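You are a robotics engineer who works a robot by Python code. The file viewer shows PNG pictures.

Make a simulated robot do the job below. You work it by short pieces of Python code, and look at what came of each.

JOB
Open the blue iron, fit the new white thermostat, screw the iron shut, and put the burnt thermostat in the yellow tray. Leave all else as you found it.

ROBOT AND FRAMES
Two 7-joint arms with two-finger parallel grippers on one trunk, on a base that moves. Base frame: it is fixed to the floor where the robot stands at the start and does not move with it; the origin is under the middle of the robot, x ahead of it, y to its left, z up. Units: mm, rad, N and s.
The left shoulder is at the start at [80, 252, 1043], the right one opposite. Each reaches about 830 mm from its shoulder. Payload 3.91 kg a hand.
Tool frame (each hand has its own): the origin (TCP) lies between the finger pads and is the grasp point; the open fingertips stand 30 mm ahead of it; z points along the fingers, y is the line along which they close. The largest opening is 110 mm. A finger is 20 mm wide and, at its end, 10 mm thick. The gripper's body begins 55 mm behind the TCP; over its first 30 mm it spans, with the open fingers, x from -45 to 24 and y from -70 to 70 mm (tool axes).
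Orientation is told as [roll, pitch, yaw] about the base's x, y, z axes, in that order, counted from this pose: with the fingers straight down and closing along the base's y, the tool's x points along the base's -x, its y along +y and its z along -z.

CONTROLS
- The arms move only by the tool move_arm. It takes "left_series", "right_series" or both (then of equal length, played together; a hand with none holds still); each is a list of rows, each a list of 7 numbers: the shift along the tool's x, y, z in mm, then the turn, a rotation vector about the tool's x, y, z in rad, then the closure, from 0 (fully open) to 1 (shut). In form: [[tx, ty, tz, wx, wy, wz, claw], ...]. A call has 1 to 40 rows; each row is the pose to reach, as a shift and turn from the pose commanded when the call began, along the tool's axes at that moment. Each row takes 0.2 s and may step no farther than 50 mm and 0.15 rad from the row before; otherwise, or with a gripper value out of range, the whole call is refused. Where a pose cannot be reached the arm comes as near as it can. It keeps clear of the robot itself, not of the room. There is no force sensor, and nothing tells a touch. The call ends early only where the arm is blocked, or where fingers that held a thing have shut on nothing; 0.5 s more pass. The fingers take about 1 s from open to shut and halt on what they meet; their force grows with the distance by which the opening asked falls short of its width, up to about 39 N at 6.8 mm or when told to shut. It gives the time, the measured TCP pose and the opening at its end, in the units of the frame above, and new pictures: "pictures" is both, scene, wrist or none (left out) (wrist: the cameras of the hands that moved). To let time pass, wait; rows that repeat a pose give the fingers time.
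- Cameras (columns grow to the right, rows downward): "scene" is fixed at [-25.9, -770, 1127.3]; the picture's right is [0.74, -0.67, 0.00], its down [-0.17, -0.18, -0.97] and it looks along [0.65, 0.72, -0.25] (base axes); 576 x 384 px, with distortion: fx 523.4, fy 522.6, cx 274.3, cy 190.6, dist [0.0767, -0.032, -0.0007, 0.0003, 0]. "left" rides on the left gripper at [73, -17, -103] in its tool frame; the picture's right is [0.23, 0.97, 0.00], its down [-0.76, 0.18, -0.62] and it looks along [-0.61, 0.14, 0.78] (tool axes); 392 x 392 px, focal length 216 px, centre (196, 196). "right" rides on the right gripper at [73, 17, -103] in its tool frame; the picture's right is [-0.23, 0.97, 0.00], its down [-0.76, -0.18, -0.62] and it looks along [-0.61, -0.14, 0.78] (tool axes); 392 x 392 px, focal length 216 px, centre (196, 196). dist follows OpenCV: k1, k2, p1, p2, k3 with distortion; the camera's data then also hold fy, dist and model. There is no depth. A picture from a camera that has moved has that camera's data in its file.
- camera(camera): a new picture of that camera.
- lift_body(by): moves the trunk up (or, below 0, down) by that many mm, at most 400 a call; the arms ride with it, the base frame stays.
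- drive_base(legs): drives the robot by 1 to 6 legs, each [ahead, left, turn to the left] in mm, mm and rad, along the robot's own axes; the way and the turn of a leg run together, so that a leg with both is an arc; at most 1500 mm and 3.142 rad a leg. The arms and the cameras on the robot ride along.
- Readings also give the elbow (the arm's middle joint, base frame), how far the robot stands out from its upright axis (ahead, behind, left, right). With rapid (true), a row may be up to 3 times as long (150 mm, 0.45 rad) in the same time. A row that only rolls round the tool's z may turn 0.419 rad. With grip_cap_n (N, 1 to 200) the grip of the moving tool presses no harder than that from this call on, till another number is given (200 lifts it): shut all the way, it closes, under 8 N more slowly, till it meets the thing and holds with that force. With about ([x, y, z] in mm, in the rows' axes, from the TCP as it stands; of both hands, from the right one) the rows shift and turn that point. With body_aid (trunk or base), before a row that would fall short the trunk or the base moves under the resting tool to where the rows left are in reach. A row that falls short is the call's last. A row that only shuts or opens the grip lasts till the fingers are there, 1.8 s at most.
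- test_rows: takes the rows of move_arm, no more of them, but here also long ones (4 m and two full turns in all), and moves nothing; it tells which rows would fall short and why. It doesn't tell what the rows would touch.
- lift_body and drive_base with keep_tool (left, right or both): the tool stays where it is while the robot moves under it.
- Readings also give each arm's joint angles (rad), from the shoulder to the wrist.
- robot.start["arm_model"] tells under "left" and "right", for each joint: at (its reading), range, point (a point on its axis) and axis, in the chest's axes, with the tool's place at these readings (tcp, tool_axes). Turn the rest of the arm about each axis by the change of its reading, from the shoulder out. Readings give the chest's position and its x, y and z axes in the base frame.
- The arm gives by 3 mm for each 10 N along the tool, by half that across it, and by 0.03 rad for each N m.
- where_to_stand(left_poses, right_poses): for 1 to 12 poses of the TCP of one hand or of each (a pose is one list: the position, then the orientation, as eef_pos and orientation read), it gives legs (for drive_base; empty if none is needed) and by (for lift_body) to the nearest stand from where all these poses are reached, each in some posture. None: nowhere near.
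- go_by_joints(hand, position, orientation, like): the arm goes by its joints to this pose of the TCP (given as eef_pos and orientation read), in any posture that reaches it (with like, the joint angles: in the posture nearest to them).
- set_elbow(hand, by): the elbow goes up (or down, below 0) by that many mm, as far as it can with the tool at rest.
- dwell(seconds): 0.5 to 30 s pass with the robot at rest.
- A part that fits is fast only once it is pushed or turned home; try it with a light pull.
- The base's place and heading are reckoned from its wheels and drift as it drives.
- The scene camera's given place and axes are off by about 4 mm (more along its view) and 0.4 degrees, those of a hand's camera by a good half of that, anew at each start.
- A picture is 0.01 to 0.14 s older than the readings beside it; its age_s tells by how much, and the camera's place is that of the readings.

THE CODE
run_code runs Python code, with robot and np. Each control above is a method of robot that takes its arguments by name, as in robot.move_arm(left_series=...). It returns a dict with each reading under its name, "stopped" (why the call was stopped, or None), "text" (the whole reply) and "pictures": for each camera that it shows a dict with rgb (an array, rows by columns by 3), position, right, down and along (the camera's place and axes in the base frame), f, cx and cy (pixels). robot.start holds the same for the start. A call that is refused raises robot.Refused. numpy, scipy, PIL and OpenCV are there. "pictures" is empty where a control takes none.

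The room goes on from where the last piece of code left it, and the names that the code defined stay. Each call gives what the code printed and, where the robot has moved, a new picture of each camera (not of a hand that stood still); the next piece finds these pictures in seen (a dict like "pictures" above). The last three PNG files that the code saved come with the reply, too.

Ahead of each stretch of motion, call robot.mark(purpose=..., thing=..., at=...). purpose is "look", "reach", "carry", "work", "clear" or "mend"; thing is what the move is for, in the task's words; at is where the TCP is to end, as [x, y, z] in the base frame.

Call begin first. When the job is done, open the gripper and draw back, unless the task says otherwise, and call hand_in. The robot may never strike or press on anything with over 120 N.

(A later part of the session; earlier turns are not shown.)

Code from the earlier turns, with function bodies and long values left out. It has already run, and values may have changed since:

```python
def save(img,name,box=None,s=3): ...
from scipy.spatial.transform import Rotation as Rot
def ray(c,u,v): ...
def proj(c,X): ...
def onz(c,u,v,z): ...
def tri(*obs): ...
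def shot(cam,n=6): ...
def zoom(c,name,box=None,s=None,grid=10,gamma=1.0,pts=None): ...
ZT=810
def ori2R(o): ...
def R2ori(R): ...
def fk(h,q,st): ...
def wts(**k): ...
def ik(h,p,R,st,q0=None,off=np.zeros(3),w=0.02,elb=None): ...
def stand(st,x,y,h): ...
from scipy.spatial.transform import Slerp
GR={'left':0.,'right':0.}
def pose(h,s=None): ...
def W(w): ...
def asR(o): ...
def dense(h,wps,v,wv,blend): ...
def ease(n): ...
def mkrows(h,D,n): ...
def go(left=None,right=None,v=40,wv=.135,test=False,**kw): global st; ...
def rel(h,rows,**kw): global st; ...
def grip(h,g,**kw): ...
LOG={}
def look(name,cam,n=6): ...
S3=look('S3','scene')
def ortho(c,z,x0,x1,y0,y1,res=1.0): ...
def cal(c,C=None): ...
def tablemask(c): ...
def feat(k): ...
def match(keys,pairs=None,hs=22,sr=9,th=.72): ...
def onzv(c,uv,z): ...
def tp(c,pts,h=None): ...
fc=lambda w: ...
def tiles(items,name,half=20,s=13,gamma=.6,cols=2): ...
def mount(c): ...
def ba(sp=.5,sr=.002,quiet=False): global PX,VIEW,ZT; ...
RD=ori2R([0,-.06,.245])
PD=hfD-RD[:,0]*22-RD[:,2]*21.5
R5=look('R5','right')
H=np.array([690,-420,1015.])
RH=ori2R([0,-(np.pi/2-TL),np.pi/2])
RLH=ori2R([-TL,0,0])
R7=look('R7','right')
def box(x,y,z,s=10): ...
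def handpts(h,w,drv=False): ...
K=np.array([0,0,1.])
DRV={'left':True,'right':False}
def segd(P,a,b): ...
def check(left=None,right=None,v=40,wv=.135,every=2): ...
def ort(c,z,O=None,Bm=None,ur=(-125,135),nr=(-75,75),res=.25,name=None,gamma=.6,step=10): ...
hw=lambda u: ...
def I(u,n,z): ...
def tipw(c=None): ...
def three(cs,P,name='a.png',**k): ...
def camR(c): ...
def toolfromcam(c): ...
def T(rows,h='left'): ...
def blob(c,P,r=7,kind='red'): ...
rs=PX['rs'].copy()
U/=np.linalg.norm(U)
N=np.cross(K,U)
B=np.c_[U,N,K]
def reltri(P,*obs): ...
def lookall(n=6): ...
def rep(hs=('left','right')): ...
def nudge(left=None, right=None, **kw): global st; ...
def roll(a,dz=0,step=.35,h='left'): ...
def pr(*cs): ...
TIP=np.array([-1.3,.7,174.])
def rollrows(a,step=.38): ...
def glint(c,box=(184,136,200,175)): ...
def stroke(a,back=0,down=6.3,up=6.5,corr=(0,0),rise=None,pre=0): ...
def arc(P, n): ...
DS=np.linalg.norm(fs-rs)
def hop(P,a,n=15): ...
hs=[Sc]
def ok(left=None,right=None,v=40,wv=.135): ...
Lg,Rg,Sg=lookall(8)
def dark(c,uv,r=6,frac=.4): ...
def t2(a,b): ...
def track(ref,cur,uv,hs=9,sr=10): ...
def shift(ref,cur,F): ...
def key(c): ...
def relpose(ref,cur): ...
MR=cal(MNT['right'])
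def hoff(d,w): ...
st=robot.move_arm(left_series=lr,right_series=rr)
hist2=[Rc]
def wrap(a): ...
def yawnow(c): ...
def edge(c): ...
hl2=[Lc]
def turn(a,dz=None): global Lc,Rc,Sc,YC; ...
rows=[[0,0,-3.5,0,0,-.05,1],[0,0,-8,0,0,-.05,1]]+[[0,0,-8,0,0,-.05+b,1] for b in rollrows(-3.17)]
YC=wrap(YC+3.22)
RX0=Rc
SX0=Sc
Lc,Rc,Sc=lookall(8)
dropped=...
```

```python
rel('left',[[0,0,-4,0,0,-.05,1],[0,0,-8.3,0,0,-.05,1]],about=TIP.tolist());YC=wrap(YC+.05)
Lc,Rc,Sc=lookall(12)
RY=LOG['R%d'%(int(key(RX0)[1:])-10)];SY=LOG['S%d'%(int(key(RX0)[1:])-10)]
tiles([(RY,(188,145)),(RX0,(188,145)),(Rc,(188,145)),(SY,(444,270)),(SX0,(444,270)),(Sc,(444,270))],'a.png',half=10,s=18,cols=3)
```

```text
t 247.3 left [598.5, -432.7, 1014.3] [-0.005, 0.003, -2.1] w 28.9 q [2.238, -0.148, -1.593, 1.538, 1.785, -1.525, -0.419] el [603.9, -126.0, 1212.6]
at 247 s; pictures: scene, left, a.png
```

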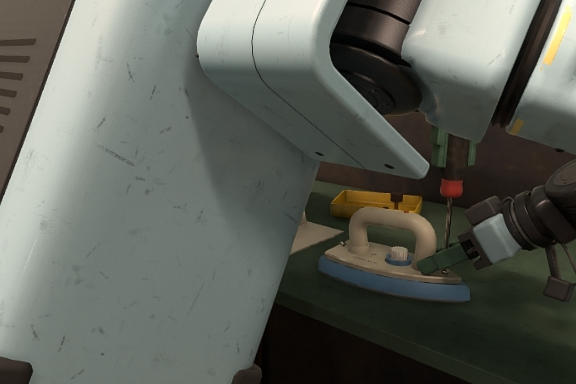

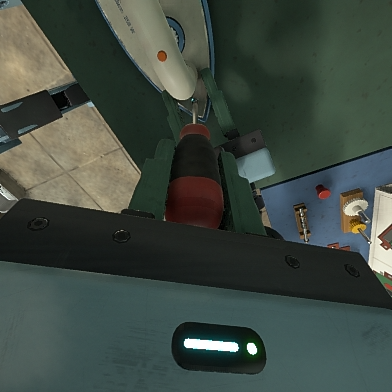

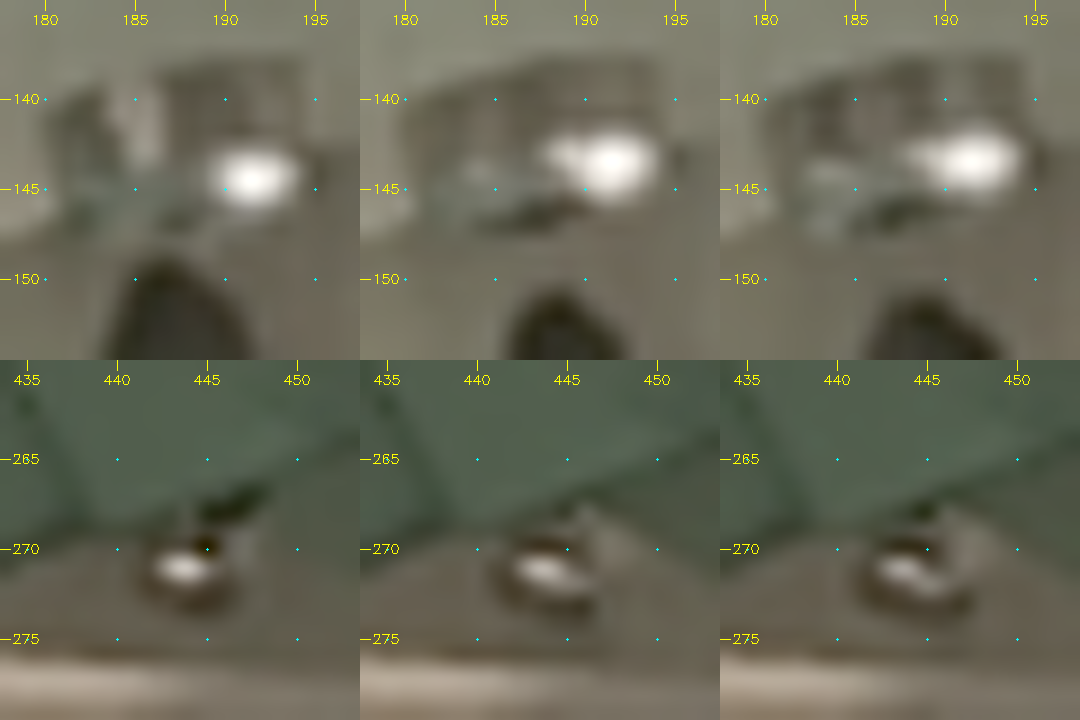

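```python
rs2=rs+K*3.2
robot.mark(purpose='carry',thing='screwdriver to the rear screw of the blue iron',at=(rs2+K*180).tolist())
e_=-DS+1.2
hop([(0,0,0),(0,0,63),(-8,0,81),(-28,0,89),(e_+28,-1,89),(e_+6,-1,81),(e_,-1,63),(e_,-1,5)],-2.65,n=15);YC=wrap(YC+2.65)
Lc,Rc,Sc=lookall(10);pr(Lc);print((tipw()-rs2)@B,wrap(yawnow(Lc)-YC))
tiles([(Lc,(195,101)),(Sc,(342,240))],'a.png',half=12,s=22)
```

```text
t 250.6 left [572.1, -274.7, 1020.8] [0.005, 0.0, 0.553] w 28.9 q [2.588, 0.269, -1.888, 2.089, 2.0, -1.201, 2.203] el [569.1, 17.5, 1311.0]
left from cam [ 572.808 -276.017 1021.032] [0.007 0.001 0.554]
[ 1.231 -0.612  8.157] -0.003256719624444404
at 251 s; pictures: scene, left, a.png
```

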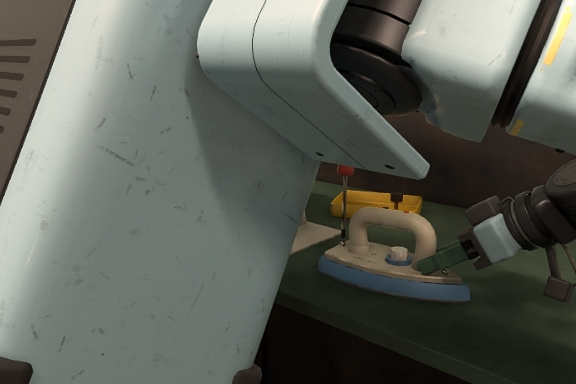

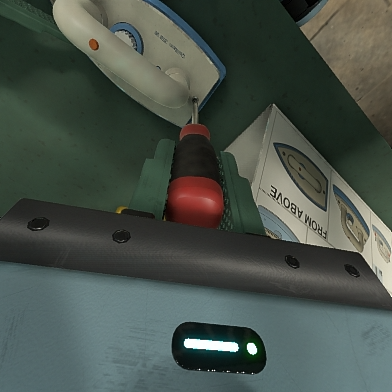

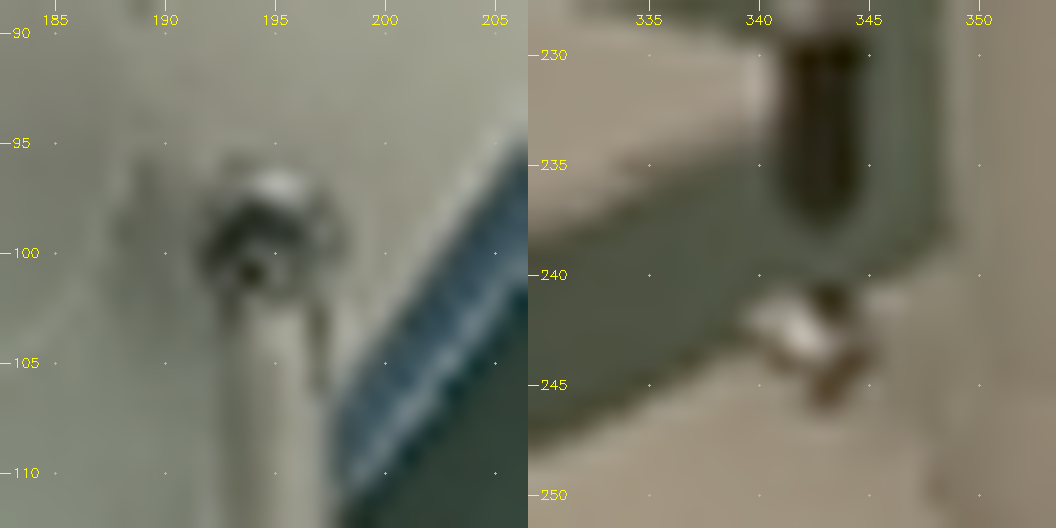

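```python
robot.mark(purpose='work',thing='rear screw of the blue iron',at=(rs+K*173).tolist())
hs2=[Sc];hl3=[Lc]
stroke(4.82,down=9.6,up=7.6);YC=wrap(YC-4.77)
Lc,Rc,Sc=lookall(10);hs2.append(Sc);hl3.append(Lc)
if not st['stopped'] and st['left_elbow'][2]>1170:
  for i in range(2):
    if stroke(4.82,back=-4.77,down=8.2,up=7.6): break
    Lc,Rc,Sc=lookall(10);hs2.append(Sc);hl3.append(Lc)
tiles([(c,(342,241)) for c in hs2]+[(c,(195,101)) for c in hl3],'a.png',half=9,s=15,cols=len(hs2))
```

```text
t 254.7 left [574.6, -274.0, 1017.4] [-0.001, -0.002, 2.07] w 28.9 q [2.189, 0.325, -1.525, 2.093, 1.756, -1.58, -2.44] el [606.0, 31.2, 1199.3]
t 261.4 left [575.2, -272.9, 1017.3] [0.0, -0.006, 2.07] w 28.9 q [2.206, 0.328, -1.541, 2.091, 1.766, -1.566, -2.447] el [605.5, 34.1, 1203.2]
t 268.1 left [573.4, -273.3, 1017.1] [-0.001, -0.004, 2.068] w 28.9 q [2.218, 0.326, -1.557, 2.093, 1.772, -1.55, -2.45] el [605.4, 32.8, 1207.8]
at 268 s; pictures: scene, left, a.png
```

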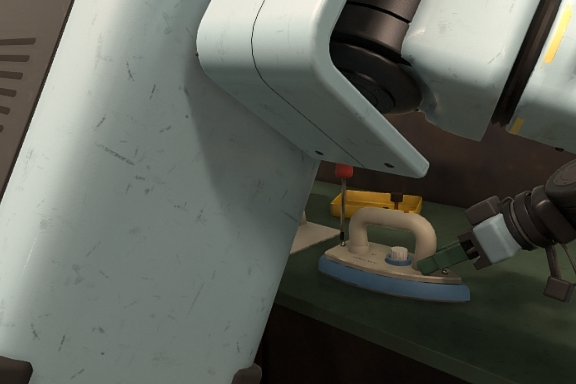

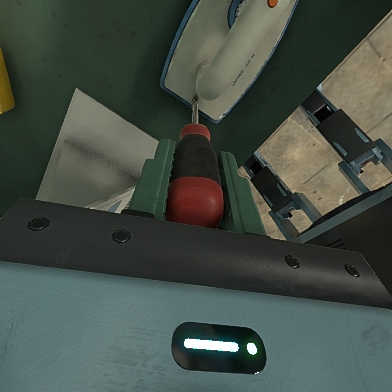

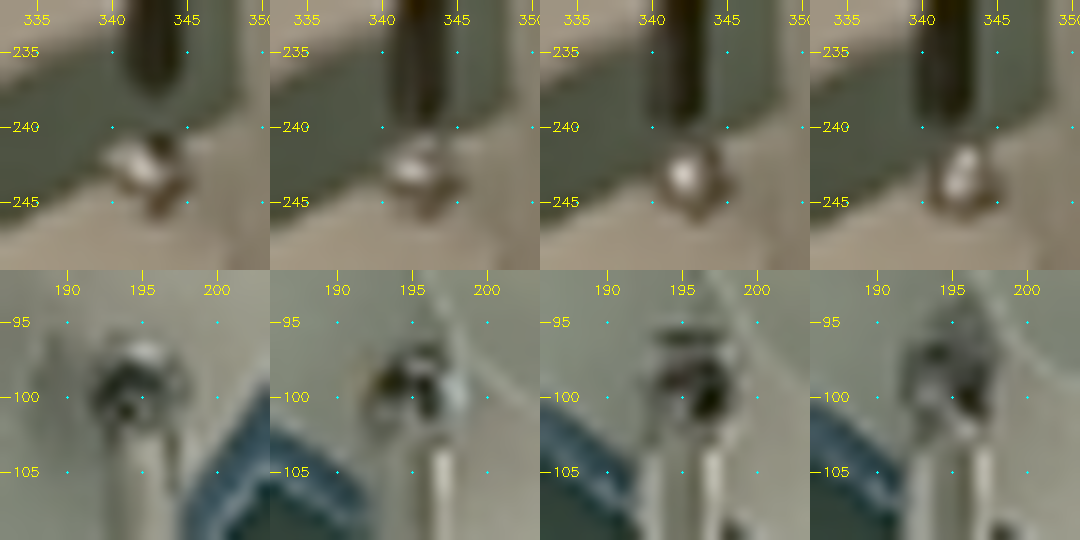

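```python
for i in range(2):
    if stroke(4.82,back=-4.77,down=8.2,up=7.6): break
    Lc,Rc,Sc=lookall(10);hs2.append(Sc);hl3.append(Lc)
if not st['stopped']:
    stroke(1.2,back=-4.77,down=8.5,up=0);YC=wrap(YC+4.77-1.2)
    Lc,Rc,Sc=lookall(6);print('lag',wrap(yawnow(Lc)-YC));SE=[Sc]
    for i in range(3):
        lag,s=turn(.6);SE.append(Sc)
        if s or lag>.006: break
tiles([(c,(342,241)) for c in hs2[-2:]+SE],'a.png',half=9,s=20,cols=3)
```

```text
t 274.9 left [575.1, -274.5, 1016.6] [0.0, -0.003, 2.068] w 28.9 q [2.208, 0.326, -1.543, 2.087, 1.766, -1.564, -2.454] el [602.4, 34.2, 1202.6]
t 281.8 left [573.7, -273.0, 1014.8] [0.001, -0.005, 2.063] w 28.9 q [2.192, 0.326, -1.541, 2.091, 1.754, -1.567, -2.45] el [603.6, 33.5, 1200.7]
t 286.4 left [571.0, -272.6, 1010.4] [0.006, 0.005, -0.643] w 28.9 q [2.494, 0.286, -1.838, 2.1, 1.915, -1.258, 1.054] el [580.3, 21.3, 1286.0]
lag 0.001016552127804271
t 287.5 left [572.3, -271.5, 1009.1] [0.0, 0.004, -1.241] w 28.9 q [2.433, 0.311, -1.777, 2.105, 1.876, -1.319, 0.473] el [590.1, 29.5, 1266.3]
lag 0.0015 [191.077 143.517] 176.6
t 288.5 left [572.6, -271.4, 1009.1] [0.003, 0.005, -1.837] w 28.9 q [2.384, 0.318, -1.731, 2.107, 1.843, -1.368, -0.105] el [594.8, 31.6, 1258.2]
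lag 0.0058 [191.348 143.474] 171.44
t 289.4 left [574.0, -271.6, 1008.1] [0.0, 0.006, -2.438] w 28.9 q [2.347, 0.323, -1.695, 2.101, 1.824, -1.408, -0.7] el [595.6, 33.9, 1243.2]
lag 0.0056 [191.067 143.533] 178.74
at 289 s; pictures: scene, left, a.png
```

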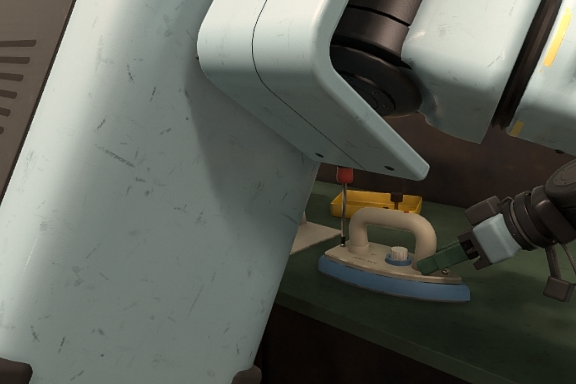

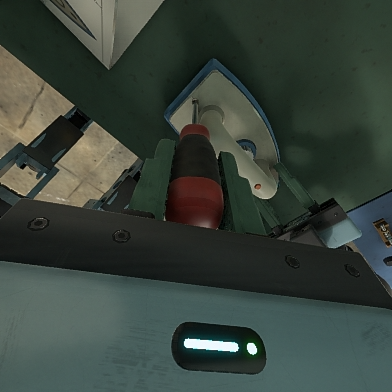

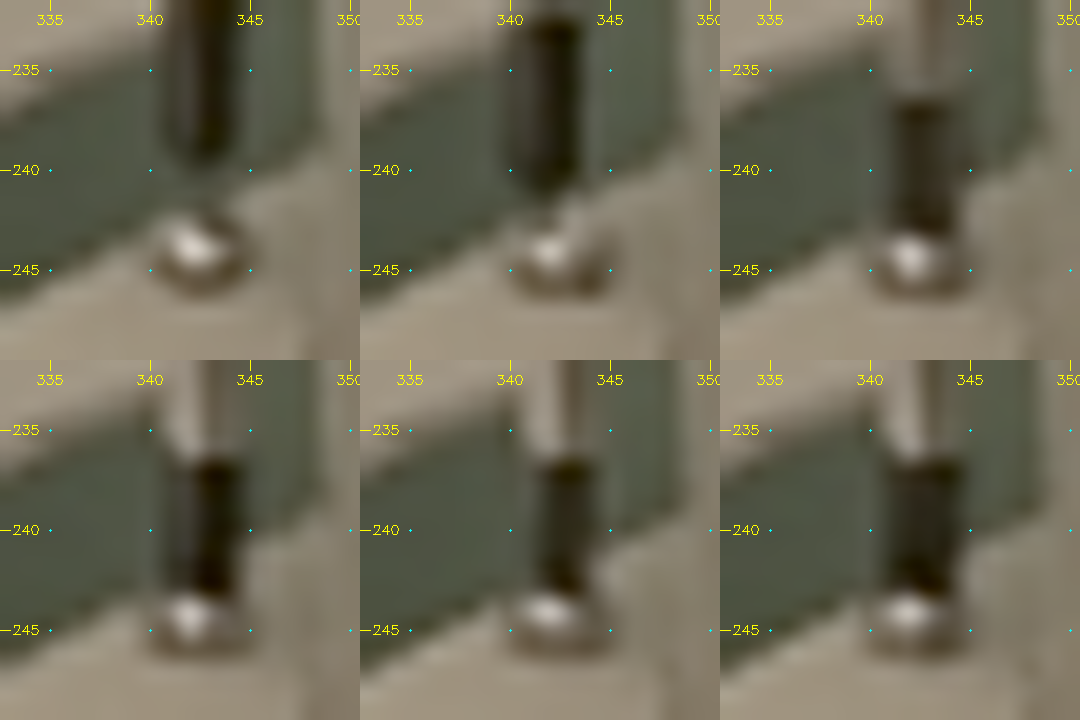

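```python
robot.mark(purpose='clear',thing='rear screw of the blue iron',at=(rs+K*184).tolist())
rel('left',[[0,0,-4,0,0,-.05,1],[0,0,-11,0,0,-.05,1]],about=TIP.tolist());YC=wrap(YC+.05)
Lc,Rc,Sc=lookall(16)
tiles([(hs[0],(342,243)),(Sc,(342,243)),(SE[-2],(342,243)),(SE[-1],(342,243))],'a.png',half=8,s=30)
zoom(np.vstack([hs[0]['rgb'][200:310,310:480],Sc['rgb'][200:310,310:480]]),'b.png',gamma=.7,grid=10)
```

```text
t 290.2 left [573.3, -271.0, 1018.2] [0.003, 0.001, -2.398] w 28.9 q [2.36, 0.332, -1.677, 2.103, 1.847, -1.417, -0.663] el [591.7, 36.4, 1247.0]
at 290 s; pictures: scene, left, a.png, b.png
```

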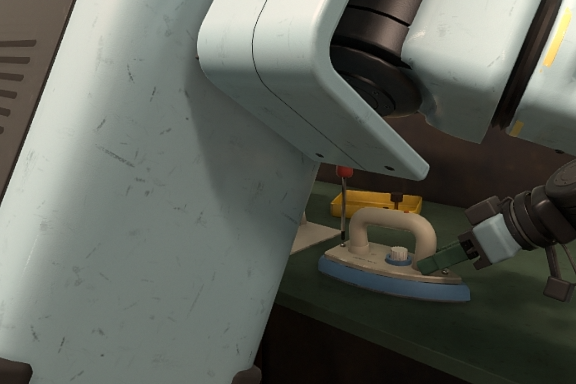

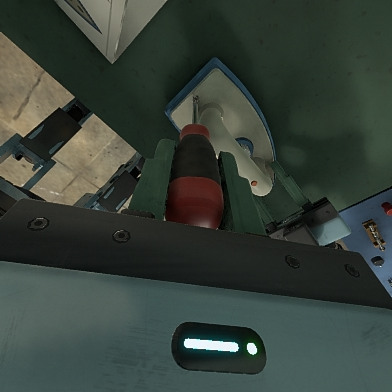

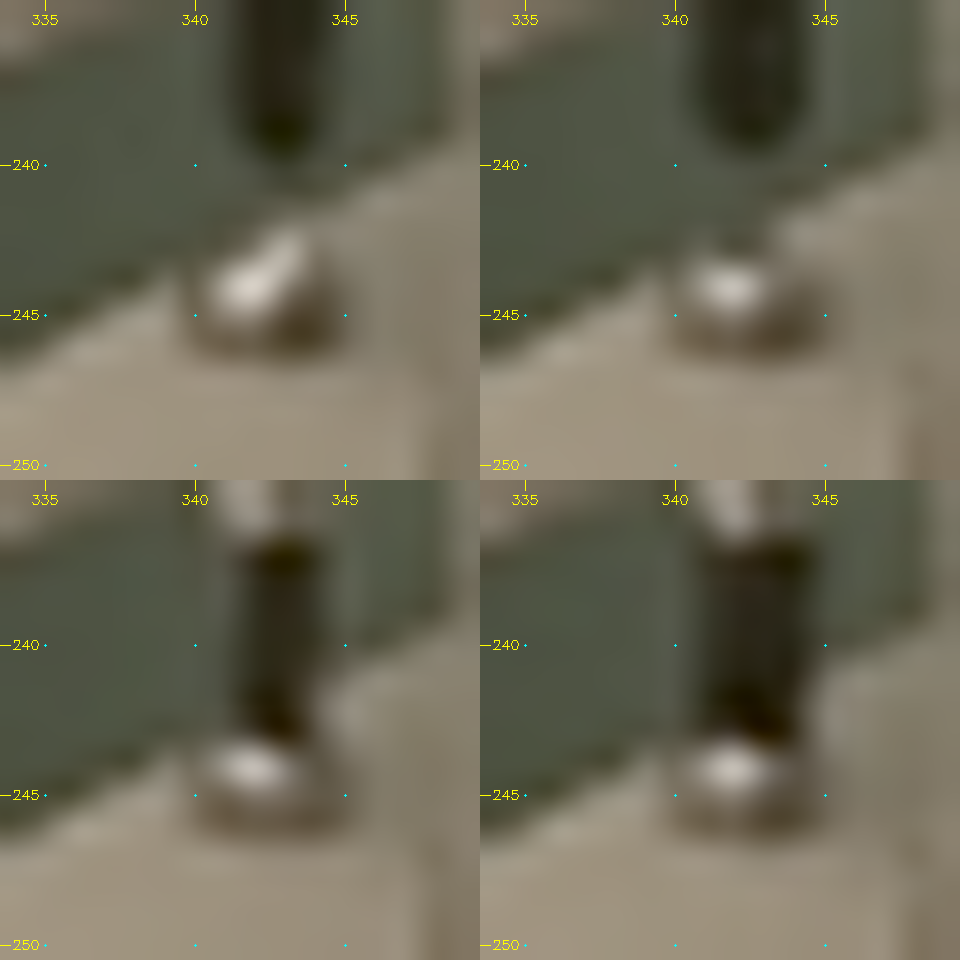

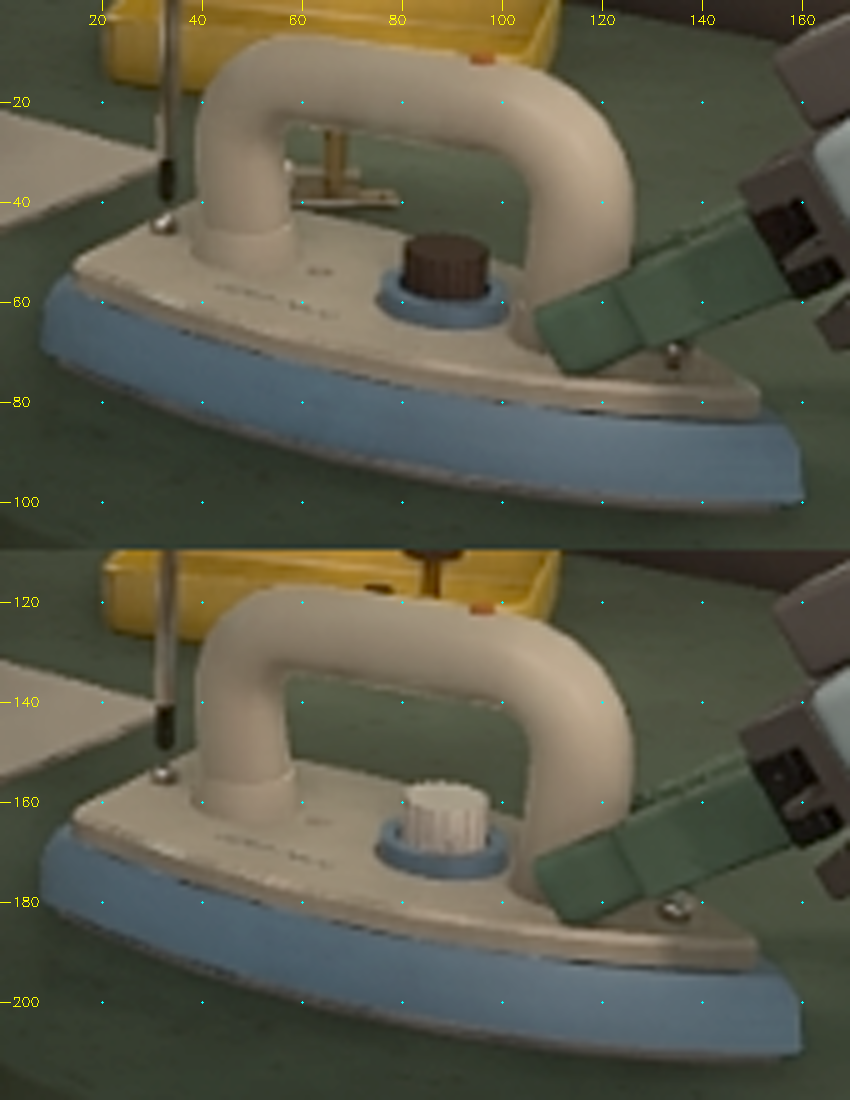

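```python
pl,Rl=pose('left');p=pose('right')[0]
LHp=np.array([688.3,-375.0,1037.0])
S_=Slerp([0,1],Rot.from_matrix([Rl,RLH]))
Lw=[(pl+K*22+N*14,ori2R([0,0,-2.1])),([655,-305,1062],ori2R([-.2,0,0])@Rot.from_rotvec([0,0,1.2]).as_matrix()),(LHp,RLH)]
Rpre=H-RH[:,2]*52
Rw=[(p+K*22+U*6,None,W(44)),(p+K*110+U*85+N*15,None),([672,-505,1040],RH),(Rpre-RH[:,2]*15,RH,W(46))]
check(Lw,Rw,every=2);print(ok(Lw,Rw))
```

```text
0 LR 133 L-Rarm 205 iron 11 4 card 56 232 [116, 354] minz 826 l[ 2.4  0.3 -1.7  2.1  1.9 -1.4 -0.6] 0.0 r[ 1.4  1.1 -1.4  2.1  2.  -0.8 -1.2] 0.0
2 LR 141 L-Rarm 216 iron 12 8 card 66 241 [127, 364] minz 849 l[ 2.4  0.3 -1.7  2.   1.9 -1.4 -0.5] 0.0 r[ 1.5  1.1 -1.4  2.1  2.  -0.8 -1.2] 0.0
4 LR 141 L-Rarm 236 iron 9 22 card 67 260 [127, 384] minz 869 l[ 2.4  0.3 -1.7  2.   1.9 -1.4 -0.3] 0.0 r[ 1.5  1.2 -1.4  2.1  2.1 -0.9 -1.2] 0.0
6 LR 140 L-Rarm 260 iron 25 49 card 69 278 [127, 403] minz 890 l[ 2.4  0.3 -1.7  1.9  2.  -1.4 -0.1] 0.0 r[ 1.5  1.2 -1.3  2.1  2.2 -0.9 -1.2] 0.0
8 LR 140 L-Rarm 262 iron 43 74 card 74 297 [128, 423] minz 911 l[ 2.4  0.3 -1.7  1.8  2.  -1.3  0.1] 0.0 r[ 1.6  1.2 -1.3  2.1  2.2 -1.  -1.2] 0.0
10 LR 140 L-Rarm 254 iron 52 100 card 81 315 [125, 443] minz 932 l[ 2.4  0.3 -1.7  1.8  2.  -1.2  0.3] 0.0 r[ 1.6  1.3 -1.3  2.   2.3 -1.1 -1.2] 0.0
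12 LR 114 L-Rarm 230 iron 47 111 card 92 315 [113, 440] minz 958 l[ 2.4  0.3 -1.7  1.8  2.  -1.2  0.5] 0.0 r[ 1.7  1.2 -1.3  2.   2.3 -1.1 -1.1] 0.0
14 LR 91 L-Rarm 213 iron 48 123 card 91 313 [101, 437] minz 984 l[ 2.4  0.3 -1.7  1.7  2.1 -1.1  0.7] 0.0 r[ 1.7  1.2 -1.2  2.   2.2 -1.1 -1. ] 0.0
16 LR 78 L-Rarm 205 iron 64 139 card 85 310 [88, 435] minz 1011 l[ 2.3  0.3 -1.8  1.7  2.1 -0.9  0.9] 0.0 r[ 1.8  1.2 -1.2  2.   2.2 -1.1 -0.9] 0.0
18 LR 51 L-Rarm 187 iron 88 141 card 89 289 [76, 417] minz 1023 l[ 2.3  0.3 -1.8  1.7  2.1 -0.8  1.1] 0.0 r[ 1.8  1.1 -1.2  2.   2.2 -1.1 -0.8] 0.0
20 LR 36 L-Rarm 176 iron 94 143 card 96 279 [71, 407] minz 1029 l[ 2.3  0.3 -1.8  1.7  2.  -0.7  1.3] 0.0 r[ 1.8  1.1 -1.2  1.9  2.2 -1.1 -0.8] 0.0
True
at 290 s; pictures: scene
```

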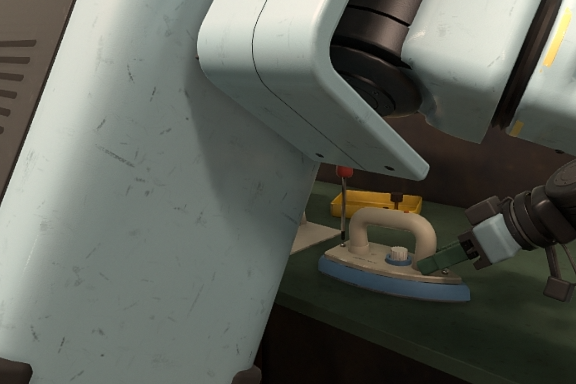

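```python
Lw[0]=(pl+K*22+N*28,ori2R([0,0,-2.1]))
robot.mark(purpose='carry',thing='screwdriver back to its place',at=LHp.tolist())
go(Lw,Rw)
Lc,Rc,Sc=lookall(8);pr(Lc,Rc)
pl,Rl=pose('left');p,R=pose('right');print((np.array([[0,0,48],[0,0,70],[0,0,120]])@Rl.T+pl-p)@R)
zoom(Rc,'a.png',(80,0,330,240),gamma=.6,pts=proj(MR,[[x,0,88] for x in (0,22,70)]))
zoom(Sc,'b.png',(305,100,576,310),gamma=.7)
```

```text
t 294.7 left [689.7, -375.8, 1035.2] [-0.675, 0.003, 0.003] w 28.9 q [2.299, 0.328, -1.803, 1.744, 2.007, -0.737, 1.267] el [597.2, 33.1, 1231.3]
t 294.7 right [691.1, -470.6, 1055.5] [0.016, -0.885, 1.566] w 44.3 q [1.803, 1.054, -1.213, 1.929, 2.145, -1.114, -0.81] el [474.1, -825.3, 1118.5]
left from cam [ 688.891 -376.604 1035.629] [-0.676  0.006  0.001]
right from cam [ 690.599 -469.342 1054.494] [ 0.013 -0.887  1.568]
[[ 3.677  0.345 86.752]
 [25.675  0.286 86.988]
 [75.672  0.151 87.526]]
at 295 s; pictures: scene, right, left, a.png, b.png
```

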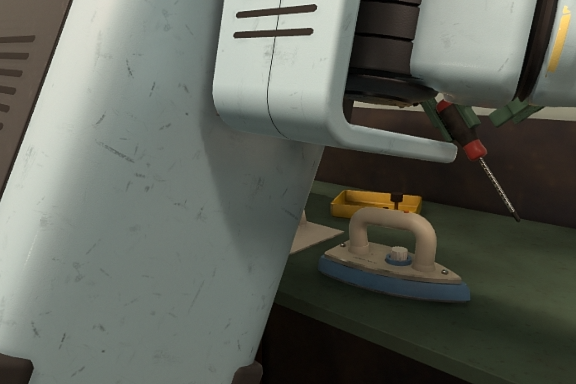

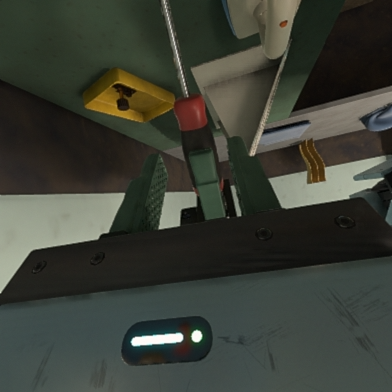

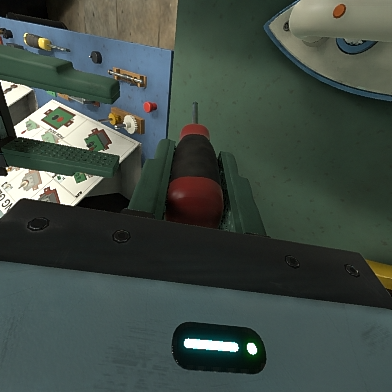

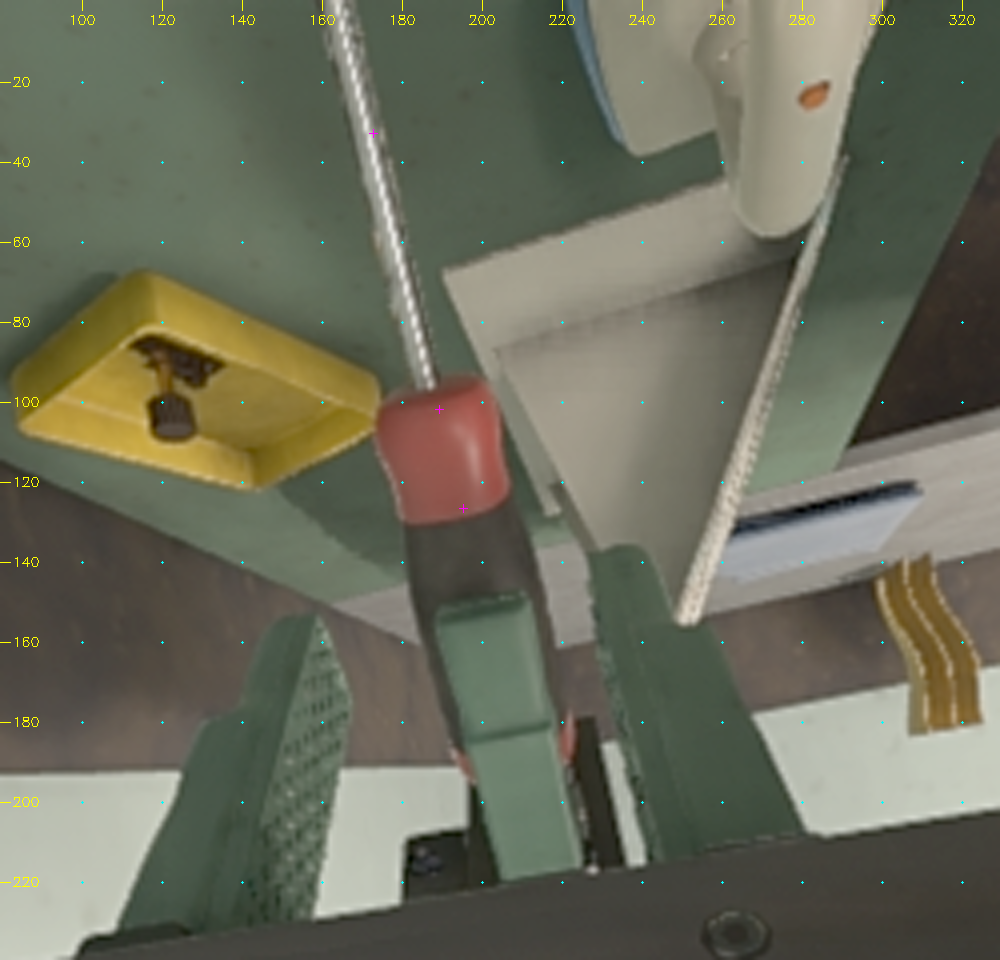

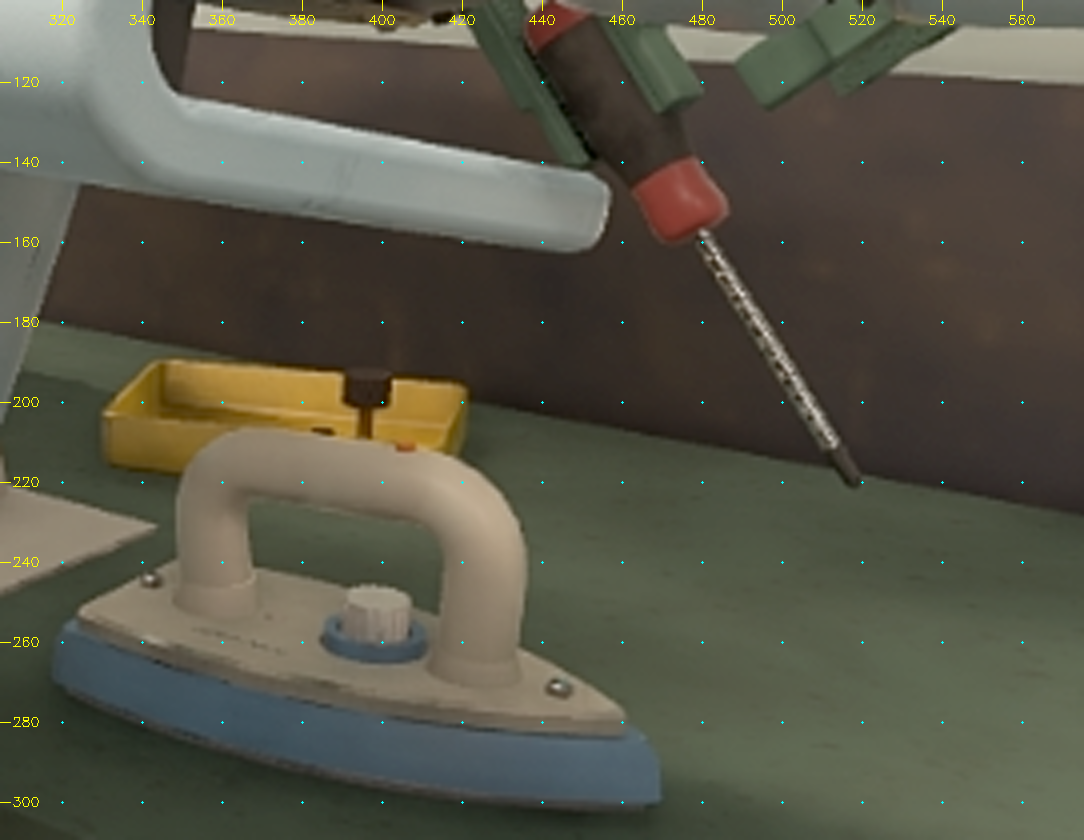

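```python
robot.mark(purpose='reach',thing='screwdriver',at=H.tolist())
rel('right',[[3*min(1,2*f),-.3,66*f,0,0,0,W(44)] for f in ease(5)])
grip('right',1.)
if 25<st['right_width']<31:
    robot.mark(purpose='clear',thing='screwdriver',at=(LHp-RLH[:,2]*85).tolist())
    g=W(54);rel('left',[[0,0,0,0,0,0,g]]+[[0,0,-85*f,0,0,0,g] for f in ease(5)]);DRV['left']=False
Lc,Rc,Sc=lookall(6)
zoom(np.hstack([R7['rgb'][:240,110:290],Rc['rgb'][:240,110:290]]),'a.png',s=3,gamma=.7,grid=20)
Lw=[([600,-200,1175],[-.45,0,0],0.)]
Rw=[(PD+[-22,-16,58],ori2R([0,-.12,.35])),(PD+K*35,RD),(PD+K*1.0,RD)]
check(Lw,Rw,every=2);print(ok(Lw,Rw))
```

```text
t 296.2 right [689.6, -421.3, 1010.9] [0.017, -0.885, 1.568] w 44.3 q [1.773, 0.956, -1.304, 1.958, 2.026, -0.976, -0.747] el [499.9, -806.9, 1096.1]
t 296.9 right [690.4, -421.9, 1009.9] [0.013, -0.884, 1.561] w 27.8 q [1.773, 0.958, -1.304, 1.96, 2.019, -0.969, -0.74] el [499.9, -806.9, 1096.1]
t 299.0 left [688.5, -320.8, 1101.6] [-0.677, 0.002, 0.004] w 53.5 q [2.384, 0.485, -1.71, 1.799, 2.119, -0.888, 1.206] el [577.2, 84.0, 1248.6]
0 LR 68 L-Rarm 143 iron 170 106 card 77 228 [124, 342] minz 980 l[ 2.4  0.5 -1.7  1.8  2.1 -0.9  1.2] 0.0 r[ 1.8  0.9 -1.3  2.   2.  -1.  -0.7] 0.0
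2 LR 64 L-Rarm 123 iron 173 115 card 73 221 [137, 310] minz 959 l[ 2.4  0.5 -1.7  1.9  2.1 -0.9  1.2] 0.0 r[ 1.8  0.9 -1.4  1.9  1.8 -0.9 -0.4] 0.0
4 LR 59 L-Rarm 101 iron 179 112 card 74 191 [151, 270] minz 936 l[ 2.5  0.6 -1.7  1.9  2.1 -1.   1.3] 0.0 r[ 1.9  0.7 -1.5  1.9  1.6 -1.  -0. ] 0.0
6 LR 93 L-Rarm 87 iron 190 96 card 70 167 [166, 228] minz 914 l[ 2.5  0.6 -1.7  2.   2.2 -1.   1.3] 0.0 r[ 1.9  0.6 -1.6  1.7  1.5 -1.1  0.3] 0.0
8 LR 110 L-Rarm 94 iron 204 94 card 64 163 [179, 189] minz 892 l[ 2.6  0.7 -1.7  2.   2.2 -1.1  1.3] 0.0 r[ 2.   0.4 -1.6  1.6  1.5 -1.2  0.5] 0.0
10 LR 135 L-Rarm 118 iron 222 113 card 61 160 [189, 159] minz 871 l[ 2.6  0.7 -1.7  2.   2.2 -1.1  1.3] 0.0 r[ 2.   0.2 -1.7  1.3  1.5 -1.3  0.6] 0.0
12 LR 196 L-Rarm 134 iron 242 150 card 71 151 [199, 156] minz 840 l[ 2.6  0.8 -1.7  2.1  2.2 -1.2  1.3] 0.0 r[ 1.9 -0.  -1.7  0.8  1.5 -1.4  0.6] 0.0
14 LR 233 L-Rarm 151 iron 253 136 card 78 160 [203, 156] minz 803 l[ 2.7  0.8 -1.7  2.1  2.3 -1.2  1.3] 0.0 r[ 1.8 -0.1 -1.7  0.7  1.5 -1.3  0.6] 0.0
True
at 299 s; pictures: scene, right, left, a.png
```

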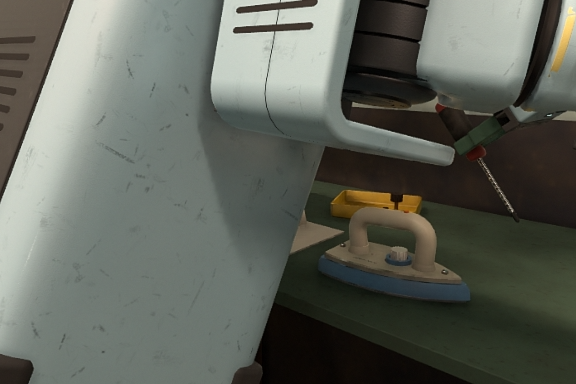

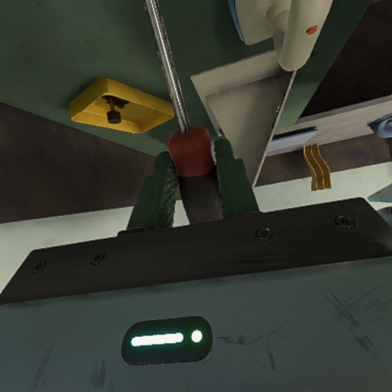

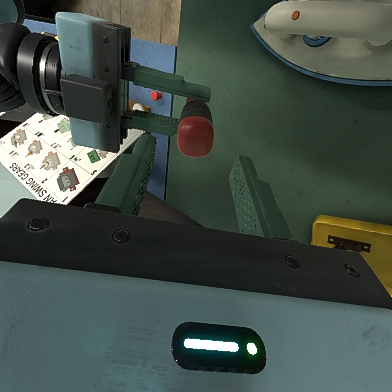

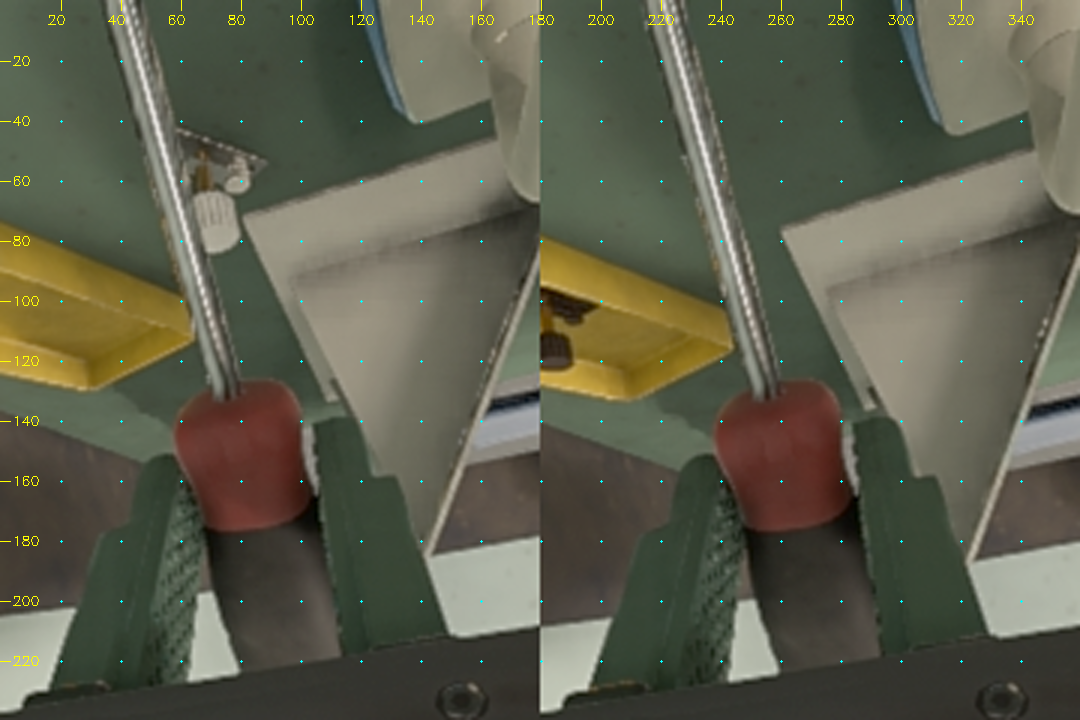

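```python
Lw=[([610,-215,1155],[-.45,0,0],0.)]
Rw=[(PD+[-22,-16,58],ori2R([0,-.12,.35])),(PD+K*35,RD),(PD+K*5,RD)]
n=16;lr=mkrows('left',dense('left',Lw,40,.135,0),n+2);rr=mkrows('right',dense('right',Rw,36,.135,0),n)
R=pose('right')[1]
for dz in (2.7,2.3): r=list(rr[-1]);r[:3]=map(float,np.array(r[:3])-R.T@K*dz);rr.append(r)
robot.mark(purpose='carry',thing='screwdriver back to its place',at=PD.tolist())
st=robot.move_arm(left_series=lr,right_series=rr);GR['left']=0.;rep()
Lc,Rc,Sc=lookall(6);pr(Rc);relpose(R5,Rc)
zoom(np.hstack([R5['rgb'][:240,110:392],Rc['rgb'][:240,110:392]]),'a.png',s=2,gamma=.7,grid=0)
```

```text
t 303.1 left [611.2, -217.1, 1155.3] [-0.453, -0.001, 0.004] w 109.4 q [2.646, 0.733, -1.698, 2.059, 2.232, -1.18, 1.292] el [506.1, 153.8, 1294.8]
t 303.1 right [855.0, -297.6, 833.4] [-0.003, -0.062, 0.241] w 27.8 q [1.864, -0.079, -1.707, 0.698, 1.524, -1.316, 0.557] el [610.9, -497.0, 1086.2]
right from cam [ 855.919 -297.86   835.005] [-0.002 -0.063  0.241]
n 24 rms 0.19 TCP du,dn,dz [2.186 0.485 2.229] rot mrad [ 6.523 -2.3    3.104]
at 303 s; pictures: scene, right, left, a.png
```

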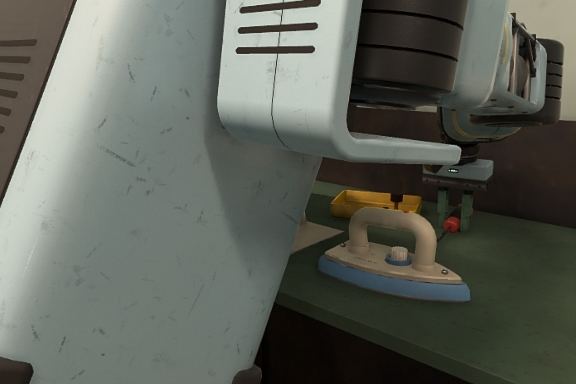

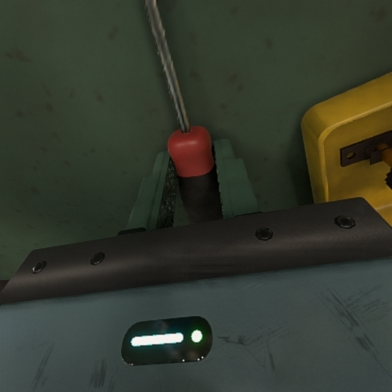

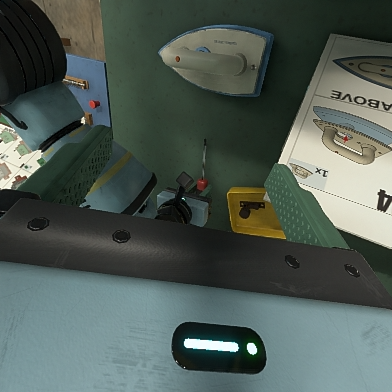

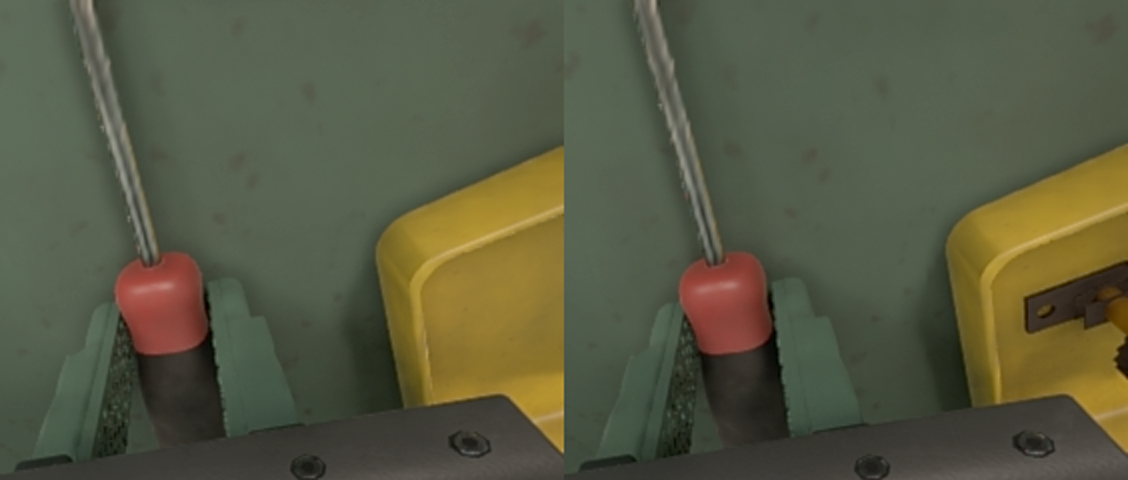

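```python
nudge(right=[(0,0,-2.3)])
robot.mark(purpose='clear',thing='screwdriver',at=[640,-450,1050])
grip('right',W(50))
p=pose('right')[0]
go(None,[(p+K*45,None,W(54)),(p+[-60,-35,130],ori2R([0,0,.24]),W(90)),([640,-450,1050],None,0.)])
Lc,Rc,Sc=lookall(12)
zoom(np.vstack([S3['rgb'][180:310,300:490],Sc['rgb'][180:310,300:490]]),'a.png',s=5,gamma=.7,grid=0)
zoom(Lc,'b.png',(140,10,310,240),gamma=.7,grid=0)
zoom(Rc,'c.png',(130,0,392,230),gamma=.7,grid=0)
print('card foot shift',onz(cal(Sc),344,231,ZT)-onz(cal(Sc),340,230,ZT))
```

```text
t 303.6 right [855.9, -299.6, 832.2] [-0.003, -0.062, 0.241] w 27.8 q [1.861, -0.082, -1.707, 0.691, 1.524, -1.314, 0.552] el [611.7, -494.6, 1088.2]
t 304.1 right [855.8, -299.5, 832.1] [-0.003, -0.062, 0.241] w 49.8 q [1.861, -0.082, -1.707, 0.691, 1.524, -1.314, 0.552] el [611.7, -494.6, 1088.2]
t 307.0 right [642.0, -449.9, 1050.0] [0.003, -0.005, 0.24] w 109.9 q [2.274, 0.712, -1.555, 2.066, 1.819, -1.632, 1.121] el [552.2, -744.7, 1208.7]
card foot shift [ 1.183 -8.943  0.   ]
at 307 s; pictures: scene, right, a.png, b.png, c.png
```

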